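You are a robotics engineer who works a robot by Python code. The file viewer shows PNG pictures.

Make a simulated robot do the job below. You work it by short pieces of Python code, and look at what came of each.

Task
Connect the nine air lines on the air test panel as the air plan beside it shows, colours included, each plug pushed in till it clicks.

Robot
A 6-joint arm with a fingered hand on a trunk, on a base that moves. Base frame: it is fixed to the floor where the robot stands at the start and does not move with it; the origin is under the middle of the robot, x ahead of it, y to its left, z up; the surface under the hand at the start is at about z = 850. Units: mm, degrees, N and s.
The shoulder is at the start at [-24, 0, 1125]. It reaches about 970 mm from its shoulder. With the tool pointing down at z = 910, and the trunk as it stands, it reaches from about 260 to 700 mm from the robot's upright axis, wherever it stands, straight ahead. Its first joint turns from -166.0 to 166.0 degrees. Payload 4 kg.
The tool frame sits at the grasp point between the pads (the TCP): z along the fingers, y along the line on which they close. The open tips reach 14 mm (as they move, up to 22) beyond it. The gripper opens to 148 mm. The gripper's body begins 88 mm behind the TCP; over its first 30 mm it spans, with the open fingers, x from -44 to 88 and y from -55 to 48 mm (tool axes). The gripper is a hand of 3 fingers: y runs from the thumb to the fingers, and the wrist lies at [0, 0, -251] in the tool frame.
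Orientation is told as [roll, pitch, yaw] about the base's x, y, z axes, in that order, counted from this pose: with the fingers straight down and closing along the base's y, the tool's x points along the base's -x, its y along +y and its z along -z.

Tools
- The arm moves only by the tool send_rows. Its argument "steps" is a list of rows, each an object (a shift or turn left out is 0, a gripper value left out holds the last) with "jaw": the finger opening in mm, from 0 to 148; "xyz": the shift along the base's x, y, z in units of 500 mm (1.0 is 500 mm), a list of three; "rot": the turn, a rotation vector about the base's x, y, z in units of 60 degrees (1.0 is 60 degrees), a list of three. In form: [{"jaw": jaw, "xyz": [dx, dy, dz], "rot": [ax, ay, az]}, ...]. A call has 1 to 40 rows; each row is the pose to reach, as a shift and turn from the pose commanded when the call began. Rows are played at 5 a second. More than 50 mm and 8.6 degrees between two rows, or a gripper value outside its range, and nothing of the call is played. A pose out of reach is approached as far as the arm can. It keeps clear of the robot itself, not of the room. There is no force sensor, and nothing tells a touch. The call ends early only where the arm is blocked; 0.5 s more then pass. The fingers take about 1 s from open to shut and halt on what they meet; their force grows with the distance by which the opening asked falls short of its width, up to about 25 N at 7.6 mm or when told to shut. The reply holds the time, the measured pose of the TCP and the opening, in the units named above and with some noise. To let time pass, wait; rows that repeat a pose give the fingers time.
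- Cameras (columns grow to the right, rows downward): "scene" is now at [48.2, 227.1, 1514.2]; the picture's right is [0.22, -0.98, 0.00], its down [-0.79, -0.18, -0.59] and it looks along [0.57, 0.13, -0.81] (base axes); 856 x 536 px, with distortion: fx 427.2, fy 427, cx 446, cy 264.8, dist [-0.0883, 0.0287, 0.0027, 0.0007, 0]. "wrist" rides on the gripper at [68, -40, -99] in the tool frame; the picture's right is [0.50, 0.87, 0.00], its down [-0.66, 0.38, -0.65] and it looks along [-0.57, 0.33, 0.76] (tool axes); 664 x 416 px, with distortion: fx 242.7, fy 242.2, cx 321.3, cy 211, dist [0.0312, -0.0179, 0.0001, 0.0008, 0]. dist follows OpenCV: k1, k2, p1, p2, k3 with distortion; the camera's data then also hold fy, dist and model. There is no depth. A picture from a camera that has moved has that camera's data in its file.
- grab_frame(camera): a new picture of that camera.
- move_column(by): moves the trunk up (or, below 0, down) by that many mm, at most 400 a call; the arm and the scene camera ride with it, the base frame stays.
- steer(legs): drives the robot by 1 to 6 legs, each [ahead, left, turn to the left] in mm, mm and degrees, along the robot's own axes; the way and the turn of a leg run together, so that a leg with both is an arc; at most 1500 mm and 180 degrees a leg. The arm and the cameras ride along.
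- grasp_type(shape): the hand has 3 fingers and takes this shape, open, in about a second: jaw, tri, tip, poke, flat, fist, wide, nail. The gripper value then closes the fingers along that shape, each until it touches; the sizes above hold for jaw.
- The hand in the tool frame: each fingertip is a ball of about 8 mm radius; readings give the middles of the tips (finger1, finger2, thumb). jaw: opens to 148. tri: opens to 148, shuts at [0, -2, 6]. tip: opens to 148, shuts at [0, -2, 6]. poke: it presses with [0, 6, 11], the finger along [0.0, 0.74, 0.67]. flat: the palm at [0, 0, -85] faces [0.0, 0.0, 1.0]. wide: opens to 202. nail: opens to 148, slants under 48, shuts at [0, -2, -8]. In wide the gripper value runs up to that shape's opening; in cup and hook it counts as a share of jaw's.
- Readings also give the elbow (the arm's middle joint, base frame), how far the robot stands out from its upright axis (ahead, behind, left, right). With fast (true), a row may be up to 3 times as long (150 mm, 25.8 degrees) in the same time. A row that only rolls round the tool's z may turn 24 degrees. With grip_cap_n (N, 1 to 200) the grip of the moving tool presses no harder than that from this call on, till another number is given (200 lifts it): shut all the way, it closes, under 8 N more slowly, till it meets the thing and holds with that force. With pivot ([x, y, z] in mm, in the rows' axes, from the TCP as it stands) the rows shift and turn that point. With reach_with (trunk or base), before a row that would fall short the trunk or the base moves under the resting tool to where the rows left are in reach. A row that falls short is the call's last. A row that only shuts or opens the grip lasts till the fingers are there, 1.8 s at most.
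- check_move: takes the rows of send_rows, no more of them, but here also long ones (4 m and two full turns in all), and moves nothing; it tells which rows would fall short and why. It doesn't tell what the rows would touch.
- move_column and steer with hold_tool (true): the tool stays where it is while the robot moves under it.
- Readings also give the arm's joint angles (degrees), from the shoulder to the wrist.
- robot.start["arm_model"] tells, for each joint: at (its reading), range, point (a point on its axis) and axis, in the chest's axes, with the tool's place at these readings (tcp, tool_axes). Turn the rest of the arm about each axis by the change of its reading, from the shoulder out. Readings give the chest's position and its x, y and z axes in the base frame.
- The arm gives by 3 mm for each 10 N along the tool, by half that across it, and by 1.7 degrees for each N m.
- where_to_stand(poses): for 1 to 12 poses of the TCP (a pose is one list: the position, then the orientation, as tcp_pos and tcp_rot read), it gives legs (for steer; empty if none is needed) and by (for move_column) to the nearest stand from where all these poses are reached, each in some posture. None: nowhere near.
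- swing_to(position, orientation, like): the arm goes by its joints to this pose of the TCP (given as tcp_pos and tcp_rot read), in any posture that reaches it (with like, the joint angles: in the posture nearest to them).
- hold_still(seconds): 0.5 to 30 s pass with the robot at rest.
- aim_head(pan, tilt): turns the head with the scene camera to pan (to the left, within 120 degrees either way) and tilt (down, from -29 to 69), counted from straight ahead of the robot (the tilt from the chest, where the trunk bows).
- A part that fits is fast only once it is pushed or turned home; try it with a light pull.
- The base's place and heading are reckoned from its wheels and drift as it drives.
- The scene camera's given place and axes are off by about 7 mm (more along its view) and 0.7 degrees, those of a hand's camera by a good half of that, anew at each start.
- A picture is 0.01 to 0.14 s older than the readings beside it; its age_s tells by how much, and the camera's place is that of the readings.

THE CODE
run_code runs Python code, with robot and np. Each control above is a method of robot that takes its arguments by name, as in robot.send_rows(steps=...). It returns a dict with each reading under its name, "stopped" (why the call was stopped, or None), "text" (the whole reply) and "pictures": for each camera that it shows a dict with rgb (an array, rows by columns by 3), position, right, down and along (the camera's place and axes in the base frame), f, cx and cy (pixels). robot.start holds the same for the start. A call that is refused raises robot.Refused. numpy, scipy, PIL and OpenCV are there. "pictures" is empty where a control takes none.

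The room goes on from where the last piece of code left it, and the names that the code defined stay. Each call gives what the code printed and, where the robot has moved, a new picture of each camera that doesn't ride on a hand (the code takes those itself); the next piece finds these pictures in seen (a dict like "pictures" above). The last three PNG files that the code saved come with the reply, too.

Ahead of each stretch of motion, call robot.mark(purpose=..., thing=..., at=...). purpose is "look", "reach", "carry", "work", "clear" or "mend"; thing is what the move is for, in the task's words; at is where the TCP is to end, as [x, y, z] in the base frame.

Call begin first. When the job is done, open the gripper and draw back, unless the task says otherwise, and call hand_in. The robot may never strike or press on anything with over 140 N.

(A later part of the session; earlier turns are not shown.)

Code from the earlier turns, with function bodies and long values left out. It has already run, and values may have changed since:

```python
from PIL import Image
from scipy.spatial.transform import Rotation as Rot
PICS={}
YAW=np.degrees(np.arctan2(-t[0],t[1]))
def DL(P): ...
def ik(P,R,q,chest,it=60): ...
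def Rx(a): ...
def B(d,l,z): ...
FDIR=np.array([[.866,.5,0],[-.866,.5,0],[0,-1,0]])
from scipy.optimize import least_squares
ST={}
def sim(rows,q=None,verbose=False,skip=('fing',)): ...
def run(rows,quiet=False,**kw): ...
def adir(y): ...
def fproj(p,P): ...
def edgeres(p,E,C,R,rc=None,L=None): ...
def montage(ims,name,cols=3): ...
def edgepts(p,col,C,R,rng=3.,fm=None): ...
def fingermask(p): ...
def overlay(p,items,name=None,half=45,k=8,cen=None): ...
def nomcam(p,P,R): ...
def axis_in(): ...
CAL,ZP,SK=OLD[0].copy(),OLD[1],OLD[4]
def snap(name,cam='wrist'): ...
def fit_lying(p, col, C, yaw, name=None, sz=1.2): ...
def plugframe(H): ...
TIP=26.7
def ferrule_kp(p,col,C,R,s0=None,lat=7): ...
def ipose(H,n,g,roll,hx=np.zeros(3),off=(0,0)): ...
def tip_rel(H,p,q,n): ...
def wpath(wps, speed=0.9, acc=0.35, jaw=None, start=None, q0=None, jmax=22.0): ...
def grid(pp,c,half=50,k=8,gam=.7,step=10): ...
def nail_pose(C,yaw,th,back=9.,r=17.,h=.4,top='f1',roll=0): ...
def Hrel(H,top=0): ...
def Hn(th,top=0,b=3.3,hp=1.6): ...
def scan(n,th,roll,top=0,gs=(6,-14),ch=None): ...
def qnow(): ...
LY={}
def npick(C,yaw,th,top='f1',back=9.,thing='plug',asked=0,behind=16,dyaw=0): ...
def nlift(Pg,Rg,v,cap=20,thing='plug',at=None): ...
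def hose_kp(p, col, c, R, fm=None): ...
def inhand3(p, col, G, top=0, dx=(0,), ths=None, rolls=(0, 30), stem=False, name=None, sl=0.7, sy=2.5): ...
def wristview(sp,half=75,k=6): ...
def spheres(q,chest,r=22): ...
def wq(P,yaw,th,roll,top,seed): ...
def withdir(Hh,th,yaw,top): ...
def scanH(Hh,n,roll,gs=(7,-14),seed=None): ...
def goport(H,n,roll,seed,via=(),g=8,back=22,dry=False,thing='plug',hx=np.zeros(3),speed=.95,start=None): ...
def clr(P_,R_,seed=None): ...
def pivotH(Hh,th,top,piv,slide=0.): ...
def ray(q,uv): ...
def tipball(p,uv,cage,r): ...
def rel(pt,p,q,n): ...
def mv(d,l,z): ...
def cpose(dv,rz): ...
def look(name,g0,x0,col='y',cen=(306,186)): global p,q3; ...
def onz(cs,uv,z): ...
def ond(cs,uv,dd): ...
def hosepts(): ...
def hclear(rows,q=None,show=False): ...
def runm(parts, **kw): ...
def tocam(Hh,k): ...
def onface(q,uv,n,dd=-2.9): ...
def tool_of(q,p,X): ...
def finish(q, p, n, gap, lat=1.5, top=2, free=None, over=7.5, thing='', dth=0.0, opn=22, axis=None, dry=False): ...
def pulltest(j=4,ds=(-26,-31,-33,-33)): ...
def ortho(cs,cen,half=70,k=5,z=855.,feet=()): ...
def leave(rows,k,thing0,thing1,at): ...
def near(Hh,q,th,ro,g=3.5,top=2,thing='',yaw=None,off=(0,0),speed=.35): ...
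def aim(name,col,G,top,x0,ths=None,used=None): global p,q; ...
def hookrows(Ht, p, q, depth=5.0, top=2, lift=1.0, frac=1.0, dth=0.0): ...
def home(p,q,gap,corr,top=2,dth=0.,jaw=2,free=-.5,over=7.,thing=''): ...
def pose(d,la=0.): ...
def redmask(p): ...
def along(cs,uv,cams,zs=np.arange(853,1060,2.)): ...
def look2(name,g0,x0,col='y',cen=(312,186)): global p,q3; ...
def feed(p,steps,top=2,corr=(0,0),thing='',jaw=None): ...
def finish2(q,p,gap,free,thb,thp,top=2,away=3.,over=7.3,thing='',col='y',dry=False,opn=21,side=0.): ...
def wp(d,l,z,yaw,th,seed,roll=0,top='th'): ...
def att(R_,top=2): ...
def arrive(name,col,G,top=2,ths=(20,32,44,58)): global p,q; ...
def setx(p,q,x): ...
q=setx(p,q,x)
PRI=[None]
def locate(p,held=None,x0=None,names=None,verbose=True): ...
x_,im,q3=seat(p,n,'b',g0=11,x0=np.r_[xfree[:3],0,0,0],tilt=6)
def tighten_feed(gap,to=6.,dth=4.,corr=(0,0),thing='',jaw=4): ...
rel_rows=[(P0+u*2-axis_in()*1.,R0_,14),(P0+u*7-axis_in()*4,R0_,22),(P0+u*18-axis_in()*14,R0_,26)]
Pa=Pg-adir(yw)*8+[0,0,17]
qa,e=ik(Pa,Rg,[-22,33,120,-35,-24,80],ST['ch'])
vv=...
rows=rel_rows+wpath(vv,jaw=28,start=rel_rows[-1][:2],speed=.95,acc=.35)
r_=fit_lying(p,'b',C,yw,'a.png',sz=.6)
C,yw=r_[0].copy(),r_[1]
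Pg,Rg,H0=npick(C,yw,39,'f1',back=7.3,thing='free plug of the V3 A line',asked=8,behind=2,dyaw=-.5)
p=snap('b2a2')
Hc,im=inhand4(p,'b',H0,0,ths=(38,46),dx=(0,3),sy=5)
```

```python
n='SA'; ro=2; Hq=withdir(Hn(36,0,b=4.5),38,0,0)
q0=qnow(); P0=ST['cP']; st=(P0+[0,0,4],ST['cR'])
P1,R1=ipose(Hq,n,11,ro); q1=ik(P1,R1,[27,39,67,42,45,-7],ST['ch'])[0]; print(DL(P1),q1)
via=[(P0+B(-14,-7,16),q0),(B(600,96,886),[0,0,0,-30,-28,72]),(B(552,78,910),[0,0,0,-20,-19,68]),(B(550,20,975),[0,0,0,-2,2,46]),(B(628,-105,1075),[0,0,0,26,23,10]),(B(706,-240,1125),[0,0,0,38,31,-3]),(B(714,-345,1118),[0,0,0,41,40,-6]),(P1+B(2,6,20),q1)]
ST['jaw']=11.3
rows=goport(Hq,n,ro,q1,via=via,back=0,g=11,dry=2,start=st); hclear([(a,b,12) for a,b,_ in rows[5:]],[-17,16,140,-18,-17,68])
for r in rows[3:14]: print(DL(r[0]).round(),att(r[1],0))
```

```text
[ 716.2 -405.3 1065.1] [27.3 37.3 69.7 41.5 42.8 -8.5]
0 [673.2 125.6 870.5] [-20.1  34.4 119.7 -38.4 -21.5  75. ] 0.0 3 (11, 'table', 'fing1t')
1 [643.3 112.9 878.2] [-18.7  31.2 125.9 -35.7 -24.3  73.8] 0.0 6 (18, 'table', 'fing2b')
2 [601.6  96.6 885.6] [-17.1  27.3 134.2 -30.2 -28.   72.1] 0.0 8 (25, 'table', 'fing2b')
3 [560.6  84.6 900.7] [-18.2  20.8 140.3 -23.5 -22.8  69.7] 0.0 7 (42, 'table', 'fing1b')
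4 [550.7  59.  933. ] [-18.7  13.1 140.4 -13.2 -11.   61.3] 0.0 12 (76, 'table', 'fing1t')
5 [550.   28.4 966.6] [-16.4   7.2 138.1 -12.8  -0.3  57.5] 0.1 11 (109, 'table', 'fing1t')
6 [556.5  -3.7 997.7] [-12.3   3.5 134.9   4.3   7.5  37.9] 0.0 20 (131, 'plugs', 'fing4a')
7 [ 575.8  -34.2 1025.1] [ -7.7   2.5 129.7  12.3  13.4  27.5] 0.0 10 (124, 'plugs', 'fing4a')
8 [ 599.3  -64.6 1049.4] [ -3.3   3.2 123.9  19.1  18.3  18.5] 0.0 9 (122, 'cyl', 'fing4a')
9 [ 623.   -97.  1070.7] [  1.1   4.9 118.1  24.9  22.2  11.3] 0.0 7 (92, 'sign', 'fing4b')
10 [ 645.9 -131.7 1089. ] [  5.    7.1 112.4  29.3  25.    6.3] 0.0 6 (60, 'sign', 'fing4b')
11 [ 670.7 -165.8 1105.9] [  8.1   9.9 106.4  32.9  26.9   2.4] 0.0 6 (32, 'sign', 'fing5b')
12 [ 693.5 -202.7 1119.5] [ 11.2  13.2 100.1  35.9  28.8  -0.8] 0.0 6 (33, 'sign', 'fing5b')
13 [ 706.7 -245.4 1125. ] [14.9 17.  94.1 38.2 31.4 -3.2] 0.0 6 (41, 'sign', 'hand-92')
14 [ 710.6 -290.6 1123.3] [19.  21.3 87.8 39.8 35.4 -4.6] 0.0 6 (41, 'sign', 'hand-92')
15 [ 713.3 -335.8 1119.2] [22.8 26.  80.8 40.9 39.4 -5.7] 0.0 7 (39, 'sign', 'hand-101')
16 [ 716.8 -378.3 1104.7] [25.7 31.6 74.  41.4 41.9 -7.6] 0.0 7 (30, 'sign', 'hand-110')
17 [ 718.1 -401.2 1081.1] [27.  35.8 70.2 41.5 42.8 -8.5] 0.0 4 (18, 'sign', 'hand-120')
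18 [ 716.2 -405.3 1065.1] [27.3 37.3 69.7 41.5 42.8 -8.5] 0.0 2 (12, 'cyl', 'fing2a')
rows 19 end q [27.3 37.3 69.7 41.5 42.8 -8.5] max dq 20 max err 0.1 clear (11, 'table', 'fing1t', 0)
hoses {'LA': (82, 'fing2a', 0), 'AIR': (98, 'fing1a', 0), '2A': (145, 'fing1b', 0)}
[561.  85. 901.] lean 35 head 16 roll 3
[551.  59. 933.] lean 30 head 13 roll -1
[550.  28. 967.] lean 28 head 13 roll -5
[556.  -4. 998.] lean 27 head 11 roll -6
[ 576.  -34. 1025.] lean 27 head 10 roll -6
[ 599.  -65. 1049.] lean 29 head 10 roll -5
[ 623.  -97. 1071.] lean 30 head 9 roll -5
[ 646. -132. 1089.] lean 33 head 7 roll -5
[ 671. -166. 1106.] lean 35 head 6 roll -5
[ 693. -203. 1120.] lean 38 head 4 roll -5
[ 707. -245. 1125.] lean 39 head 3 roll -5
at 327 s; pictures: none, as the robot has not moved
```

```python
rows=[(st[0],st[1],11.3)]+[(a,b,11.3) for a,b,_ in rows]
robot.mark(purpose='carry',thing='blue line plug to STOP A',at=[float(v) for v in rows[-1][0]]); run(rows+[rows[-1]]*2,grip_cap_n=15); print(ST['tips'].ravel())
PRI[0]=[-2.3,-.8,1.9]
H2=arrive('b2a3','b',Hc,top=0)
```

```text
t 331.6 tcp [ 715.6 -405.2 1067.4] err [-0.5  0.1  2.3] rot err 0.28 open 11.2 q [27.4 37.2 69.7 41.7 42.9 -8.9]
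[ 10.1   5.9  -9.6 -11.7   7.8  -7.3  -0.1 -14.2  -8. ]
fit c [ 0.4  1.3 -4.6] yaw 7.4 th 28.6 tip [23.7  4.7  8.1] tips [  7.3  -3.    9.6  -8.9 -12.8  -1.7  -6.8  11.9   0.2] score [57, 57, 57, 57]
hand off [-2.3 -1.5  0.4 -0.   0.1  0.1] sd [0.3 0.3 0.5] {'GB': 13, 'SA': 48} score 59
(array([-14.1,   4.2,   7.6]), array([ 7.3,  9. , 41.7]))
at 332 s; pictures: scene, a.png, w.png
```

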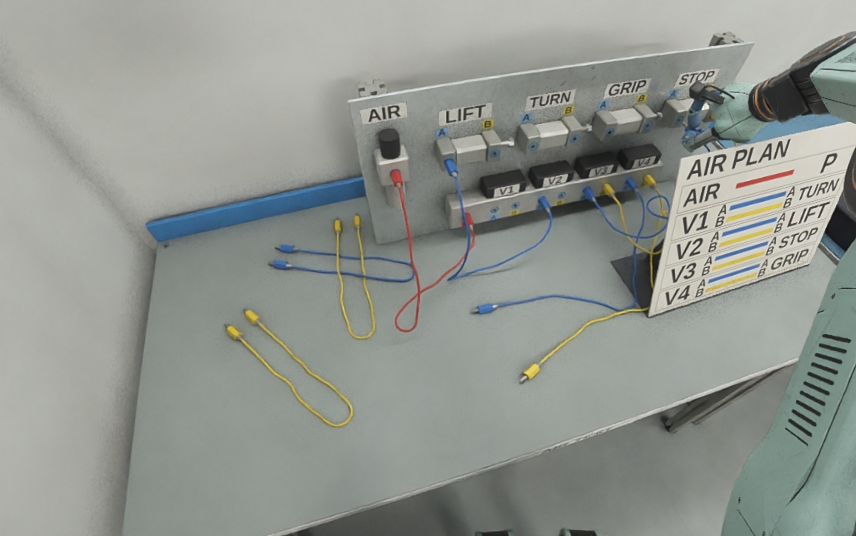

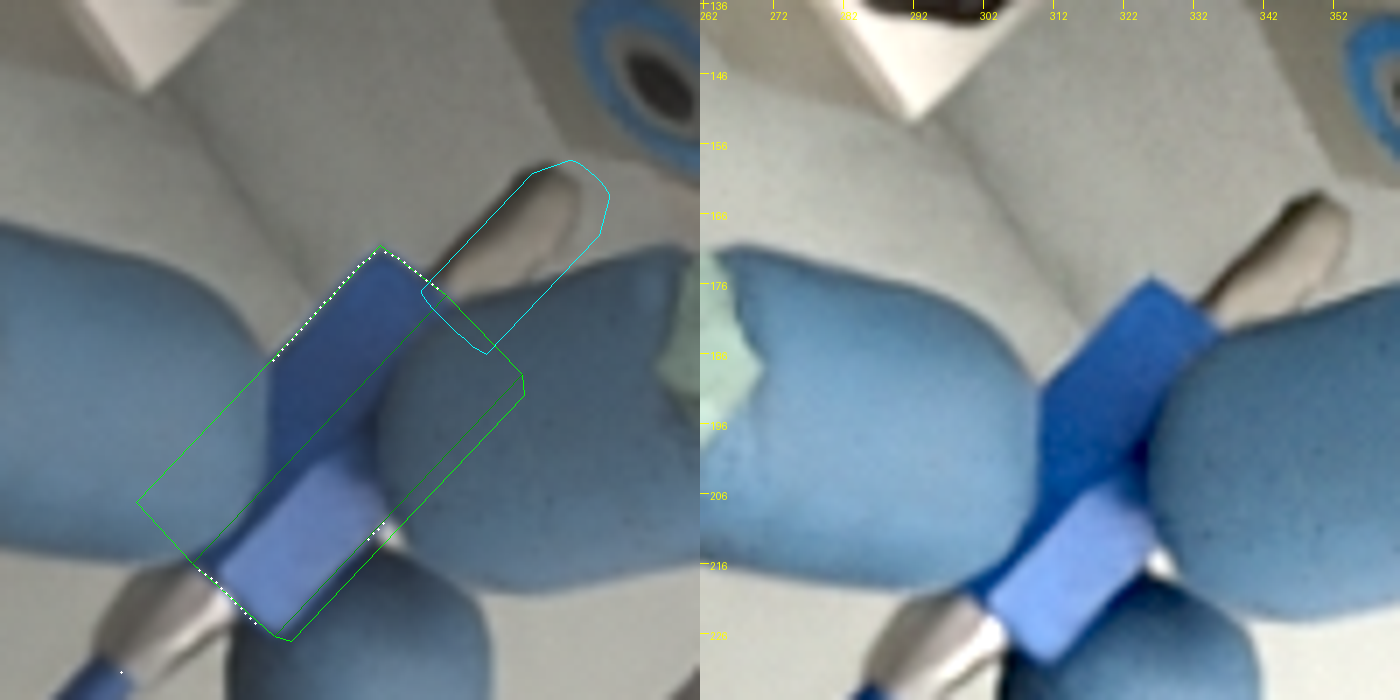

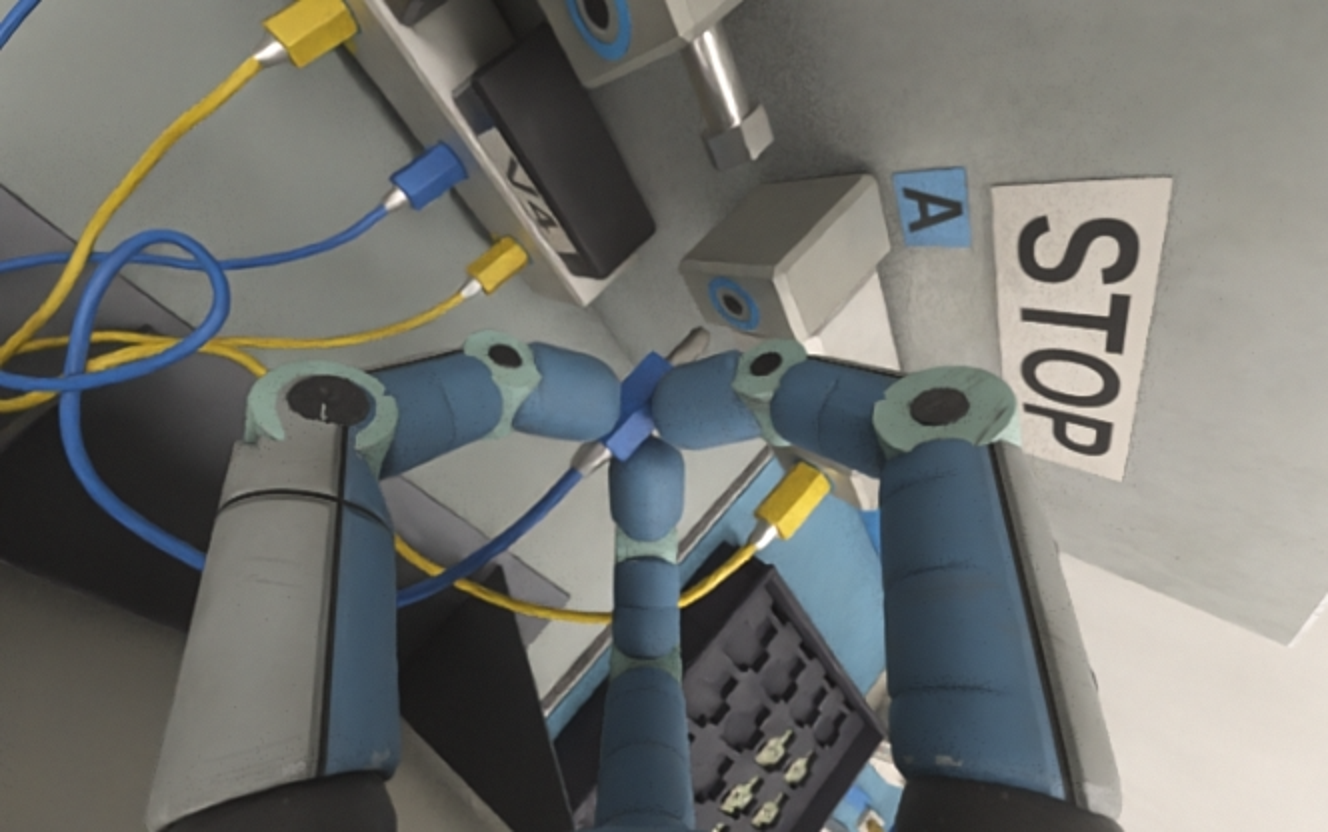

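```python
def inhand5(p,col,G,top,kt=None,kf=None,rolls=(0,20,40),sy=4.,stop=1.2):
    q=nomcam(p,np.zeros(3),np.eye(3)); fm=fingermask(q).astype('f4'); T=p['tips']; pin=[i for i in range(3) if i!=top]
    mid=(T[pin[0]]+T[pin[1]])/2; L=T[pin[0]]-T[pin[1]]; L/=np.linalg.norm(L); F=plugframe(G); best=[]
    def pose(v): return G[0]+F@v[:3],F@Rot.from_rotvec(np.radians([0,v[4],v[5]])).as_matrix()@Rx(v[3])
    for r0 in rolls:
        x=np.array([0,0,0,r0,0,0.])
        for rng in (0,3,2.2,2):
            c,r_=pose(x); E=edgepts(q,col,c,r_,rng,fm) if rng else np.zeros((0,2)); kp=np.array(kf,float) if kf is not None else ferrule_kp(q,col,c,r_)
            def f(v):
                c,r_=pose(v); a=r_[:,0]; pc=c+a*((mid-c)@a); w=T[top]-c; w=np.linalg.norm(w-a*(w@a))
                o=[edgeres(q,E,c,r_)/.8 if len(E) else [],(fproj(q,c+a*SK)[0]-kp)/.25,v/[8,5,5,25,15,12],np.repeat([(pc-mid)@L/.7/3,np.degrees(a@L)/sy/3,min(0,w-13.3)/stop/3],9)]
                if kt is not None: o.append(np.repeat((fproj(q,c+a*TIP)[0]-kt)/.5/2,4))
                return np.concatenate(o)
            x=least_squares(f,x,loss='soft_l1',f_scale=.8).x
        c,r_=pose(x); E=edgepts(q,col,c,r_,2,fm); e=edgeres(q,E,c,r_) if len(E) else np.zeros(0); best.append((np.exp(-e**2/.6).sum(),c,r_,E,kp))
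    best.sort(key=lambda t:-t[0]); sc,c,r_,E,kp=best[0]
    im=overlay(q,[(c,r_,E,np.zeros((0,2)),kp[None])],None,half=50,k=7,cen=np.array([322,190])); print('fit',Hrel((c,r_),top),'tips',((T-c)@plugframe((c,r_))).ravel().round(1),'score',[round(b[0]) for b in best])
    return (c,r_),im
H3,im=inhand5(p,'b',H2,0,kt=(353.2,164.2),kf=(287.8,233.8)); print(tip_rel(H3,p,q,n))
H3b,im2=inhand5(p,'b',H2,0); print(tip_rel(H3b,p,q,n)); montage([im,im2],'a.png',2)
for k_,G_,col in (('y3b3',None,'y'),('y3b4',None,'y'),('b2b5',None,'b'),('y3a5',None,'y'),('b3b5',None,'b')):
    Hx,_=inhand4(PICS[k_],col,Hn(36,2,b=4),2,ths=(25,35),sy=4); Hy,_=inhand5(PICS[k_],col,Hx,2); print(k_)
```

```text
fit c [-0.5  1.4 -2.9] yaw 7.4 th 28.9 tip [22.6  4.8  9.9] tips [  7.2  -3.2  11.6  -8.8 -13.    0.1  -6.8  11.7   2.1] score [27, 27, 27]
(array([-13.8,   4.3,   5.6]), array([7.4, 8.6, 0.1]))
fit c [-0.7  0.4 -2.5] yaw 3.2 th 37.1 tip [20.5  1.9 13.6] tips [  5.6  -1.3  13.1  -8.  -12.5  -0.   -7.8  12.3   1. ] score [35, 35, 35]
(array([-13.2,   1.1,   1.5]), array([ 2.8,  0.7, -8.5]))
fit c [ 0.6 -3.  -0.8] yaw -7.2 th 40.7 tip [20.7 -6.3 16.4] tips [ -7.3 -13.7   1.2  -9.4  13.7  -0.4  -1.3   4.3  11.9] score [63, 63, 63, 60]
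fit c [ 0.6 -3.  -0.8] yaw -7.2 th 40.8 tip [20.7 -6.3 16.6] tips [ -7.3 -13.7   1.3  -9.4  13.7  -0.3  -1.3   4.3  12. ] score [48, 48, 48]
y3b3
fit c [ 0.7 -3.2 -0.8] yaw -8.0 th 39.0 tip [21.2 -6.9 15.9] tips [ -7.2 -13.5   1.6  -9.6  13.9  -0.2  -1.    4.7  11.9] score [65, 65, 63, 62]
fit c [ 0.6 -3.2 -0.7] yaw -7.8 th 39.6 tip [21.  -6.8 16.1] tips [ -7.2 -13.5   1.6  -9.6  13.9  -0.2  -1.1   4.6  11.9] score [50, 50, 50]
y3b4
fit c [ 1.9 -1.6 -0.7] yaw -5.4 th 36.5 tip [23.3 -4.1 15.1] tips [ -8.2 -11.8   1.9  -9.4  13.5   0.9   0.7   2.5  11.5] score [55, 53, 51, 34]
fit c [ 1.7 -1.6 -0.4] yaw -5.0 th 37.5 tip [22.8 -3.9 15.8] tips [ -8.3 -11.8   2.   -9.3  13.5   1.1   0.4   2.4  11.9] score [40, 40, 40]
b2b5
fit c [ 0.  -0.2 -0.1] yaw -2.3 th 36.5 tip [21.5 -1.2 15.8] tips [ -7.9 -13.    2.6  -9.4  13.2   1.5  -0.7   0.3  13.6] score [54, 53, 53, 52]
fit c [ 0.  -0.1 -0.1] yaw -2.2 th 36.6 tip [21.4 -1.2 15.8] tips [ -7.9 -13.    2.6  -9.4  13.2   1.5  -0.8   0.3  13.6] score [39, 39, 39]
y3a5
fit c [ 1.1  1.3 -2.6] yaw 7.8 th 24.0 tip [25.3  5.   8.2] tips [ -6.2 -12.9   2.   -5.9  12.4   2.7   2.7  -3.   11.7] score [42, 41, 41, 34]
fit c [ 0.5  1.4 -1.3] yaw 8.8 th 28.6 tip [23.7  5.5 11.3] tips [ -6.7 -13.    2.7  -5.9  12.3   3.8   1.6  -3.4  13.3] score [25, 25, 25]
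b3b5
at 332 s; pictures: a.png
```

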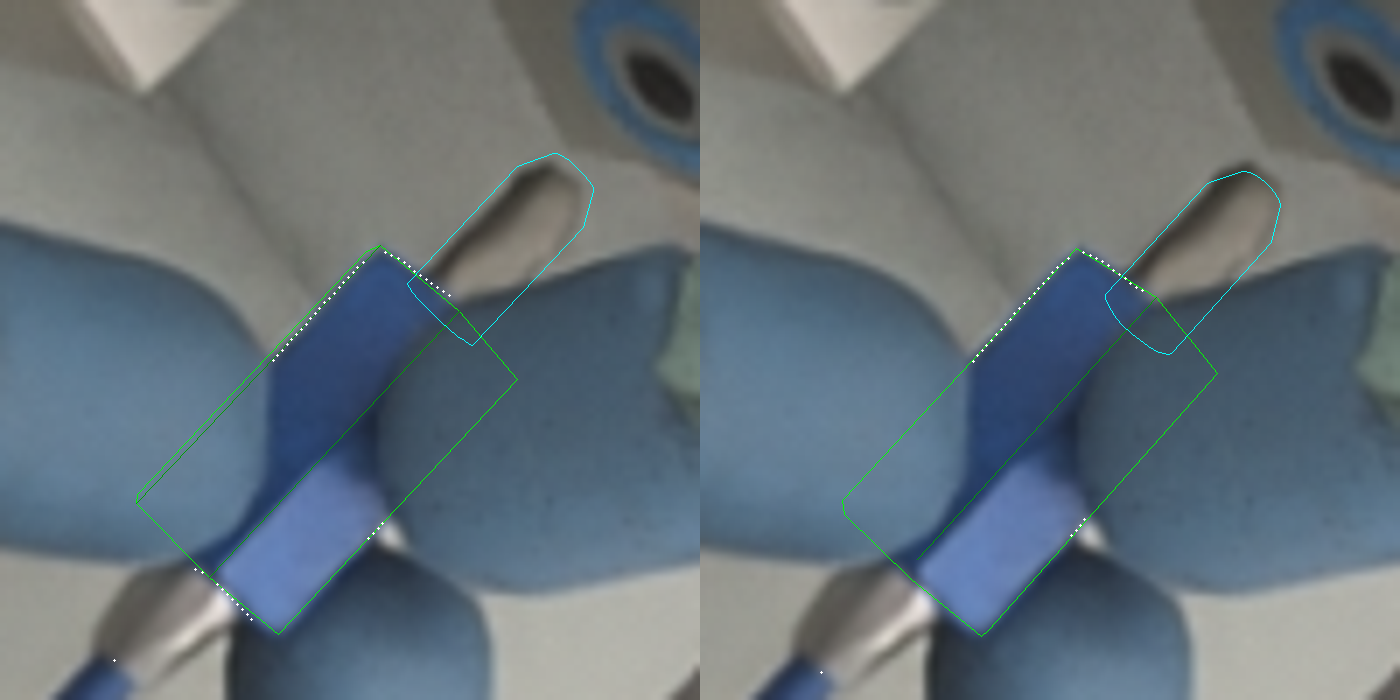

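```python
import inspect
np.set_printoptions(precision=2,suppress=True)
print(n,PRI, q['x'])
A,Bq=hookrows(H3b,p,q,depth=3.5,top=0)
print([DL(r[0]) for r in A+Bq]); print(clr(*Bq[-1][:2]))
robot.mark(purpose='work',thing='blue plug into STOP A',at=[float(v) for v in Bq[-1][0]])
run(A+Bq)
x=look2('b2a4',11,q['x'],col='b',cen=(335,186)); print(x)
```

```text
SA [[-2.3, -0.8, 1.9]] [-2.86 -0.9   1.29 -0.05  0.08  0.13]
ball [-16.1   1.    1.5] pinch off [-31.6  -1.5  -0.4]
[array([ 727.26, -406.41, 1063.68]), array([ 730.46, -406.44, 1063.68]), array([ 732.56, -406.47, 1063.68]), array([ 733.44, -405.86, 1063.84]), array([ 734.22, -405.25, 1064.  ]), array([ 733.82, -404.93, 1064.08]), array([ 733.82, -404.93, 1064.08])]
[(-3, 'cyl', 'fing1a'), (29, 'sign', 'hand-130'), (32, 'plugs', 'fing4b'), (36, 'panel', 'fing2a')]
t 333.4 tcp [ 732.17 -403.68 1066.2 ] err [-1.65  1.25  2.12] rot err 0.27 open 11.7 q [26.2 39.3 65.9 39.8 43.5 -5.9]
SA gap 11.7 yaw -0.1 pitch 1.9 roll -2 score 33 rings {'GB': 48, 'SA': 22} hand off [-3.83 -0.83  1.11]
[array([-17.8,   0.2,  13.2]), array([-30.8, -14.5,  -0.3]), array([-31.7,  12.2,  -0.1])]
[11.71 -0.12  1.91 -1.62 -0.31  0.12]
at 334 s; pictures: scene, a.png
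```

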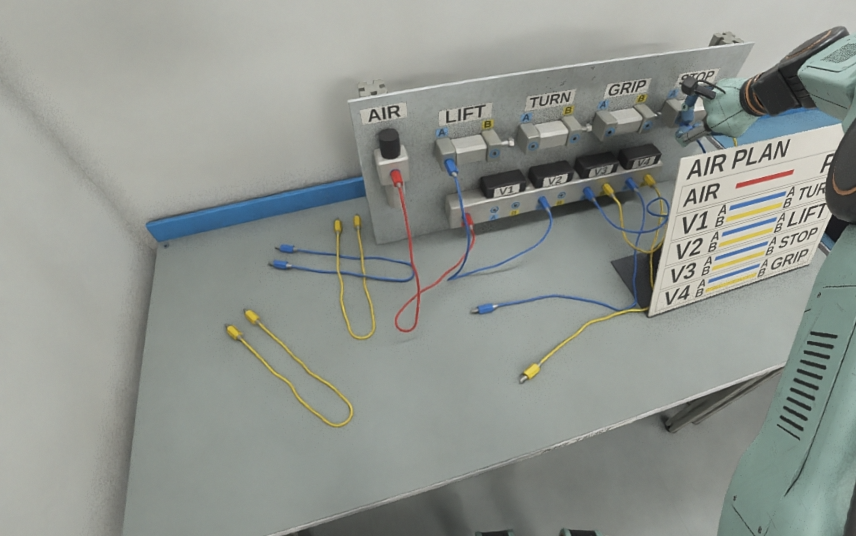

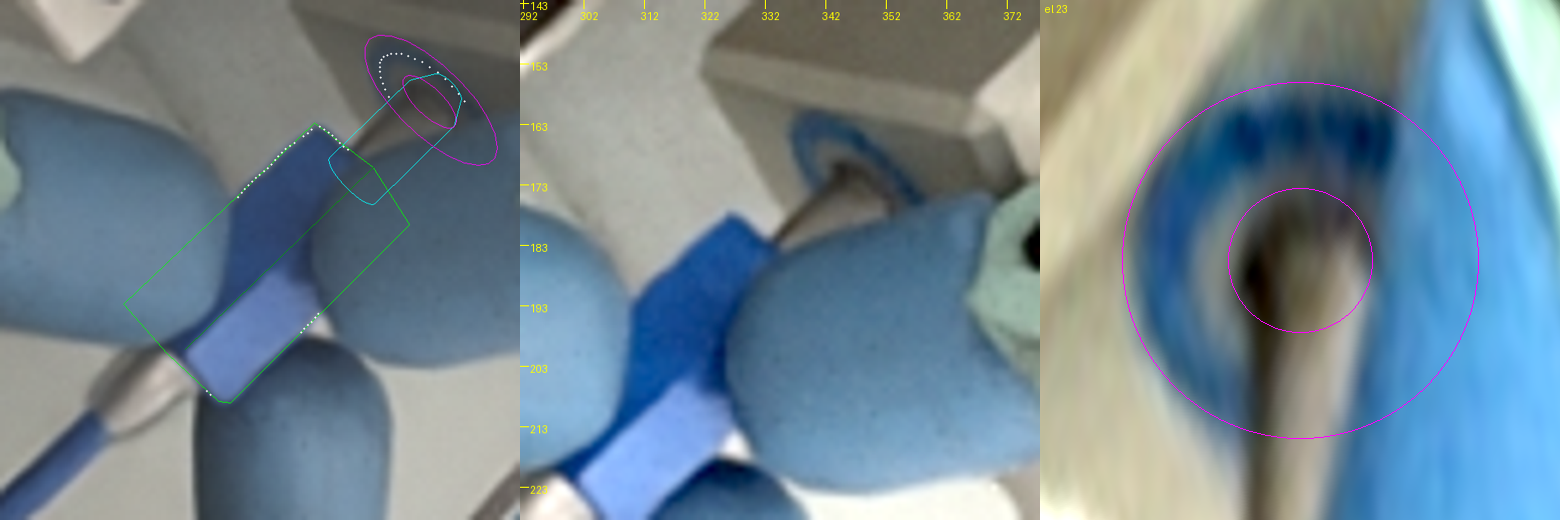

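```python
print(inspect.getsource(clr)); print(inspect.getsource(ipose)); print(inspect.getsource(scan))
T=p['tips']; mid=(T[1]+T[2])/2; R_=ST['cR']; X0=ST['cP']+R_@mid
u=R_@FDIR[0]; u-=axis_in()*(u@axis_in()); u/=np.linalg.norm(u)
print(u, np.degrees(np.arcsin(R_[:,2]@axis_in())))
for d,r in [(0,0),(3,2),(6,4),(6,6),(6,8),(11,8),(11,10)]:
    Rw=Rot.from_rotvec(np.cross(u,-axis_in())*np.radians(r)).as_matrix()@R_; P_=X0+mv(d,0,0)-Rw@mid
    print(d,r,clr(P_,Rw), ik(P_,Rw,qnow()))
```

```text
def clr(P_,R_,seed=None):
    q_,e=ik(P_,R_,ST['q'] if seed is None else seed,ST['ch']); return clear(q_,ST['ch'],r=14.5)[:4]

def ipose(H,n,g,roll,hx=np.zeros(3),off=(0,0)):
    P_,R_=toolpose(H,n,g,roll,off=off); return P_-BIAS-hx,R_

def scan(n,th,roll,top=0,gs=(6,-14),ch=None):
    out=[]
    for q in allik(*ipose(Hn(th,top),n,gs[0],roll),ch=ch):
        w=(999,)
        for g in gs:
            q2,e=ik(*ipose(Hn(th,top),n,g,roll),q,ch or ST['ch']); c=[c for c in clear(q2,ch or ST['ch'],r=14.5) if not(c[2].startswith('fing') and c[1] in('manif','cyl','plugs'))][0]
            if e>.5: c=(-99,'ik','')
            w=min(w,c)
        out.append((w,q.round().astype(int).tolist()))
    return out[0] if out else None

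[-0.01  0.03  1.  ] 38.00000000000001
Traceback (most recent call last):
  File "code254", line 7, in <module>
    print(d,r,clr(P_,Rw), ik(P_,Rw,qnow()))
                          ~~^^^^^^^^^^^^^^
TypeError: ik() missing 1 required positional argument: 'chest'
at 334 s; pictures: none, as the robot has not moved
```

```python
for d,r in [(0,0),(3,2),(6,4),(6,6),(6,8),(11,8),(11,10)]:
    Rw=Rot.from_rotvec(np.cross(u,-axis_in())*np.radians(r)).as_matrix()@R_; P_=X0+mv(d,0,0)-Rw@mid
    print(d,r,clr(P_,Rw), ik(P_,Rw,ST['q'],ST['ch']))
```

```text
0 0 [(-3, 'cyl', 'fing1a'), (29, 'sign', 'hand-130'), (32, 'plugs', 'fing4b'), (36, 'panel', 'fing2a')] (array([26.08, 39.57, 65.57, 39.55, 43.47, -5.4 ]), 0.021871976908991623)
3 2 [(-5, 'cyl', 'fing1a'), (27, 'sign', 'hand-140'), (30, 'plugs', 'fing4b'), (34, 'panel', 'fing2a')] (array([26.3 , 39.38, 66.85, 43.14, 42.02, -8.67]), 0.006598104091082947)
6 4 [(-6, 'cyl', 'fing1a'), (25, 'sign', 'hand-140'), (28, 'plugs', 'fing4b'), (32, 'panel', 'fing2a')] (array([ 26.51,  39.24,  68.06,  46.95,  40.73, -12.17]), 0.022082126205906275)
6 6 [(-5, 'cyl', 'fing1a'), (20, 'sign', 'hand-150'), (28, 'plugs', 'fing4b'), (33, 'panel', 'fing2a')] (array([ 26.9 ,  38.79,  69.93,  51.39,  39.55, -16.51]), 0.00038453847602698267)
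6 8 [(-4, 'cyl', 'fing1a'), (16, 'sign', 'hand-150'), (28, 'plugs', 'fing4b'), (35, 'panel', 'fing2a')] (array([ 27.29,  38.43,  71.68,  56.02,  38.63, -21.05]), 0.001457874314045115)
11 8 [(-6, 'cyl', 'fing0a'), (20, 'sign', 'hand-150'), (25, 'plugs', 'fing4b'), (30, 'panel', 'fing2a')] (array([ 26.96,  39.02,  70.52,  55.32,  38.7 , -20.02]), 0.000847217599936391)
11 10 [(-6, 'cyl', 'fing0a'), (15, 'sign', 'hand-160'), (25, 'plugs', 'fing4b'), (31, 'panel', 'fing2a')] (array([ 27.33,  38.72,  72.2 ,  60.1 ,  37.98, -24.71]), 0.002111176426590466)
at 334 s; pictures: none, as the robot has not moved
```

```python
from PIL import Image
Image.fromarray(p['rgb']).resize((1328,832),Image.LANCZOS).save('a.png')
s=seen['scene']; Image.fromarray(s['rgb'][50:170,620:780]).resize((1280,960),Image.BICUBIC).save('b.png')
```

```text
at 334 s; pictures: a.png, b.png
```

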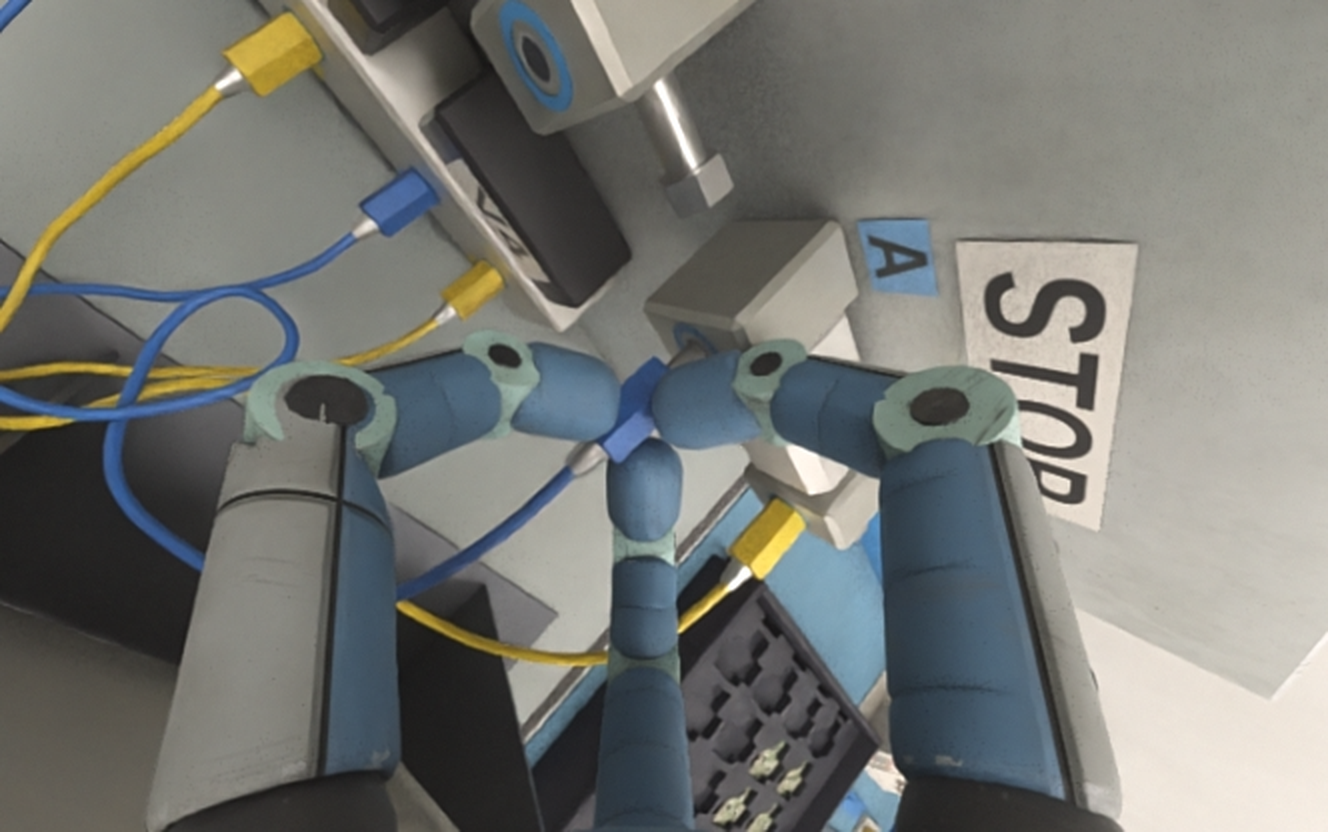

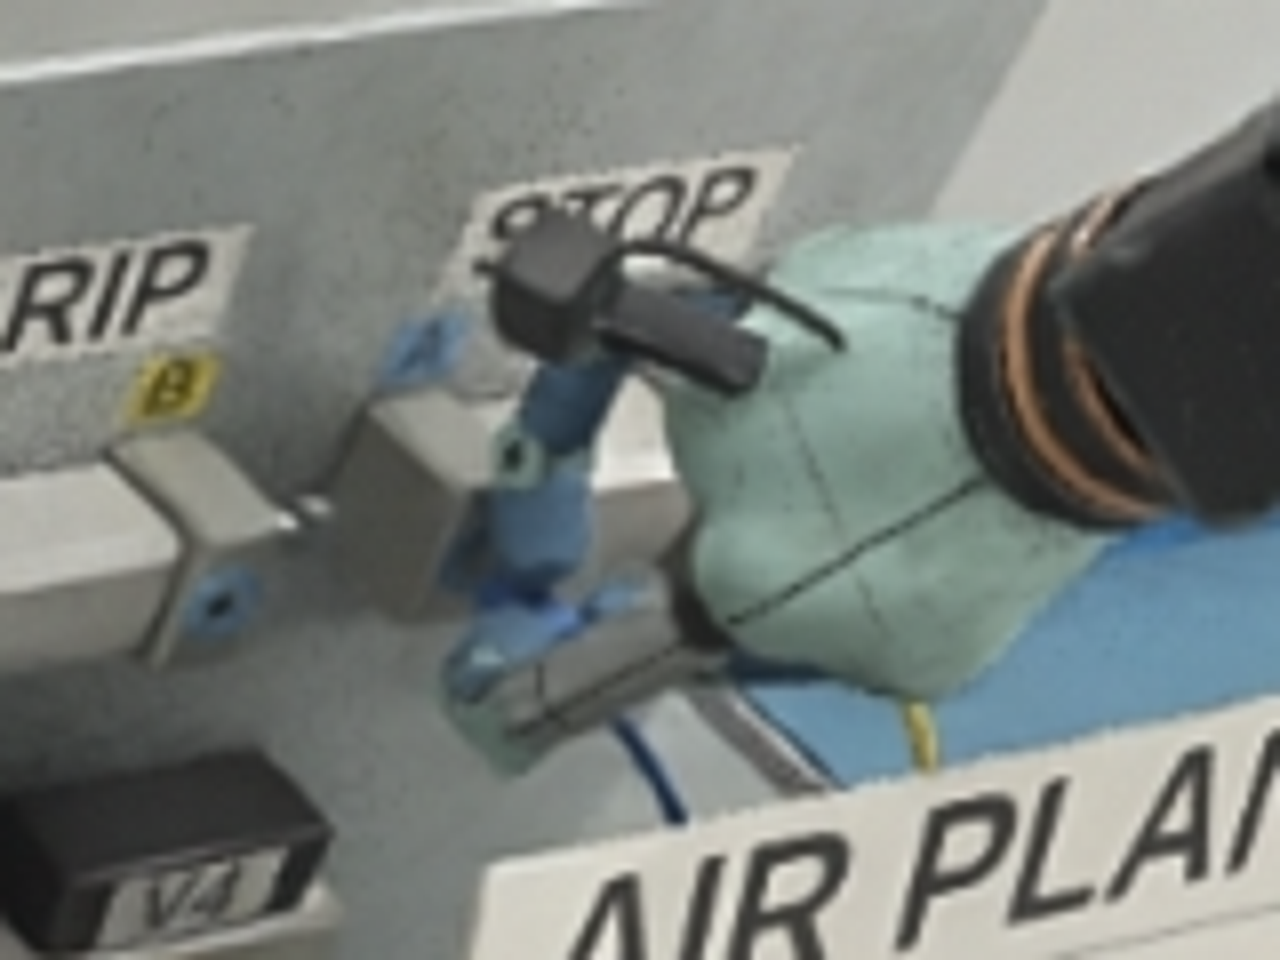

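```python
robot.mark(purpose='work',thing='blue plug into STOP A',at=[float(v) for v in ST['cP']+mv(6,0,0)])
run([(ST['cP'],ST['cR'],7)],quiet=True,grip_cap_n=200)
feed(p,[(2.2,2.4),(4.4,4.8),(6.5,6)],top=0,thing='blue plug into STOP A')
x=look2('b2a5',7,q['x'],col='b',cen=(335,186)); print(x)
```

```text
[(-5, 'cyl', 'fing1a'), (21, 'sign', 'hand-150'), (28, 'plugs', 'fing4b'), (33, 'panel', 'fing2a')]
t 336.1 tcp [ 737.39 -404.73 1067.8 ] err [-3.02  0.23  2.65] rot err 0.24 open 10.0 q [ 26.9  38.3  70.6  51.6  39.3 -16.7]
[  6.2   3.2  -9.8 -11.7   7.9  -8.2  -0.4 -14.1  -8.2]
SA gap 6.2 yaw 3.0 pitch 1.5 roll 55 score 24 rings {'GB': 48, 'SA': 20} hand off [-4.56 -0.72  1.43]
[array([-17. ,   0.6,  11.7]), array([-25.4, -12.6,   1.7]), array([-26.2,  12.1,   0.2])]
[ 6.22  2.99  1.48 55.18 -0.13  0.06]
at 336 s; pictures: scene, a.png
```

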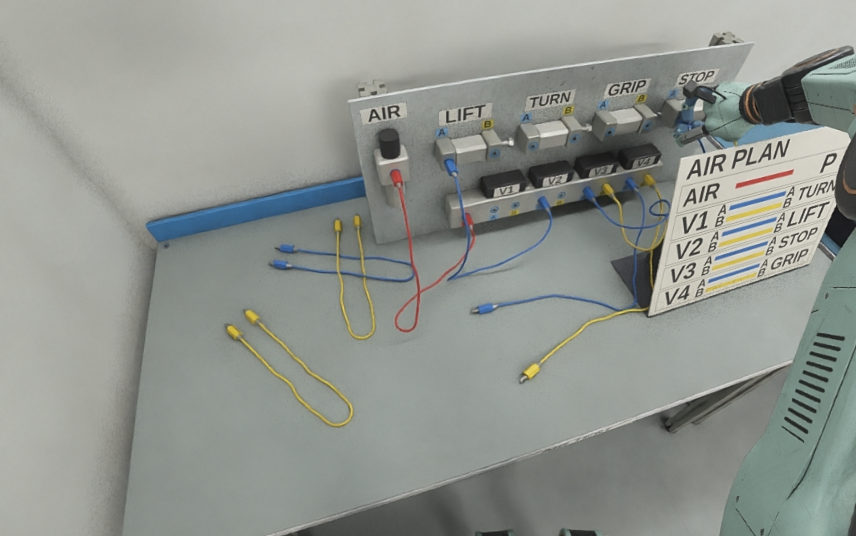

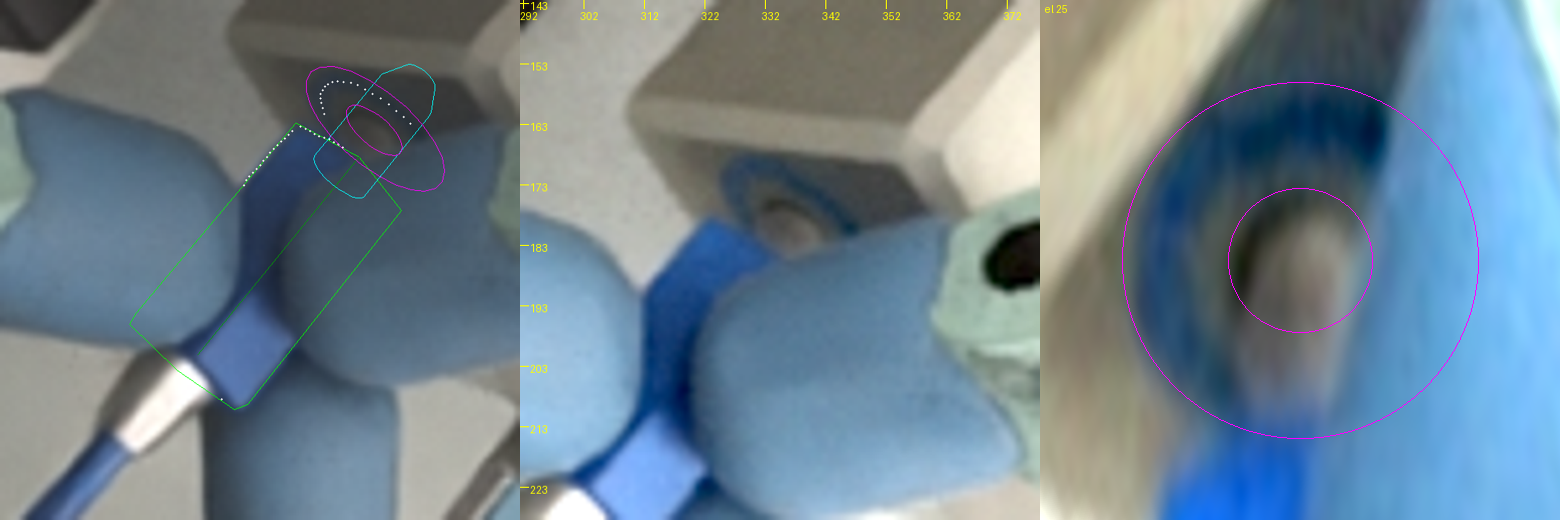

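```python
a,b=finish2(q3,p,6.2,q['x'],42,45,top=0,thing='blue plug into STOP A',col='b',dry=True)
for r_ in a+b: print(DL(r_[0]),r_[2],clr(*r_[:2])[:2])
```

```text
from [-23.4  -0.1   1.7] 44.0 clear [(1, 'cyl', 'fing1a'), (18, 'sign', 'hand-140')] [(4, 'cyl', 'fing1a'), (14, 'sign', 'hand-140')] [(0, 'cyl', 'fing1a'), (15, 'sign', 'hand-140'), (32, 'plugs', 'fing4b')]
[ 738.71 -404.78 1065.85] 12 [(-4, 'cyl', 'fing1a'), (20, 'sign', 'hand-150')]
[ 737.51 -404.72 1067.25] 21 [(-2, 'cyl', 'fing1a'), (20, 'sign', 'hand-140')]
[ 733.24 -404.68 1067.07] 21 [(1, 'cyl', 'fing1a'), (18, 'sign', 'hand-140')]
[ 727.77 -404.74 1063.61] 21 [(4, 'cyl', 'fing1a'), (14, 'sign', 'hand-140')]
[ 727.77 -404.74 1063.61] 8 [(4, 'cyl', 'fing1a'), (14, 'sign', 'hand-140')]
[ 729.3  -404.67 1066.33] 8 [(4, 'cyl', 'fing1a'), (15, 'sign', 'hand-140')]
[ 732.61 -404.7  1066.28] 8 [(2, 'cyl', 'fing1a'), (14, 'sign', 'hand-140')]
[ 735.88 -404.74 1066.26] 8 [(-1, 'cyl', 'fing1a'), (16, 'sign', 'hand-150')]
[ 739.13 -404.77 1066.26] 8 [(-3, 'cyl', 'fing1a'), (18, 'sign', 'hand-150')]
[ 742.38 -404.8  1066.26] 8 [(-4, 'cyl', 'fing0a'), (21, 'sign', 'hand-150')]
[ 742.38 -404.8  1066.26] 8 [(-4, 'cyl', 'fing0a'), (21, 'sign', 'hand-150')]
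at 336 s; pictures: none, as the robot has not moved
```

```python
finish2(q3,p,6.2,q['x'],42,45,top=0,thing='blue plug into STOP A',col='b')
x=look2('b2a6',0.5,q['x'],col='b',cen=(325,186)); print(x)
```

```text
from [-23.4  -0.1   1.7] 44.0 clear [(1, 'cyl', 'fing1a'), (18, 'sign', 'hand-140')] [(4, 'cyl', 'fing1a'), (14, 'sign', 'hand-140')] [(0, 'cyl', 'fing1a'), (15, 'sign', 'hand-140'), (32, 'plugs', 'fing4b')]
t 338.8 tcp [ 733.84 -405.43 1069.4 ] err [-8.55 -0.63  3.14] rot err 0.29 open 11.4 q [ 27.3  38.1  71.4  53.2  39.3 -18.6]
[  6.5   3.1 -11.8 -13.3   6.6  -7.5  -0.5 -15.   -7.7]
no rings
SA gap -2.3 yaw 3.0 pitch 2.3 roll 56 score 53 rings {} hand off [-9.09 -0.8   1.9 ]
[array([-21. ,   1.1,  14.7]), array([-28.9, -12.3,   1.3]), array([-28.8,  12.8,   0.7])]
[-2.26  2.98  2.26 56.44 -0.72  0.53]
at 339 s; pictures: scene, a.png
```

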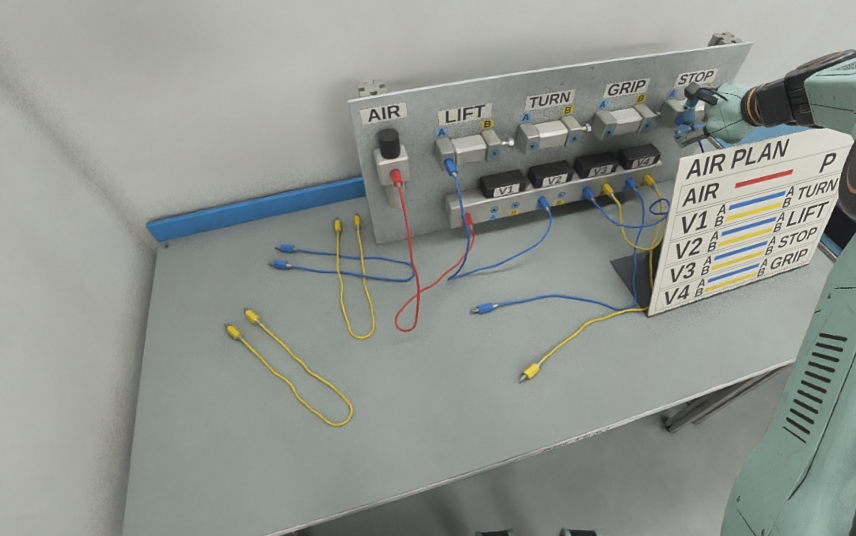

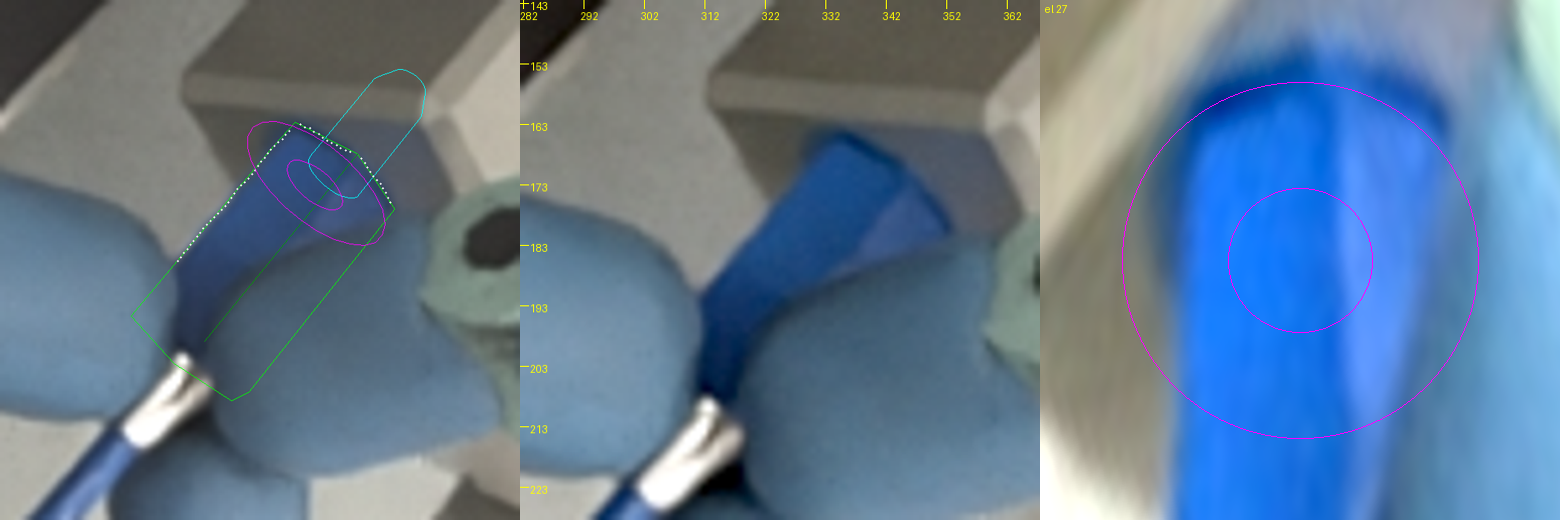

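```python
pulltest(6)
x=look2('b2a7',0.5,q['x'],col='b',cen=(325,186)); print(x)
```

```text
t 340.1 tcp [ 730.84 -403.59 1067.6 ] err [-0.04  1.09  1.34] rot err 0.25 open 7.9 q [ 27.6  37.3  73.1  54.8  38.9 -20.5]
[  4.7   2.9 -13.5 -11.9   6.   -8.2   0.6 -13.7  -8. ]
SA gap 0.5 yaw 1.3 pitch -1.2 roll 0 score 58 rings {'GB': 48} hand off [-2.5  -0.66  1.18]
[array([-28.3,   0.6,  14.1]), array([-33.6, -10.8,   1.7]), array([-32.8,  12.5,   1.4])]
[ 0.46  1.27 -1.18  0.25 -0.25  2.11]
at 340 s; pictures: scene, a.png
```

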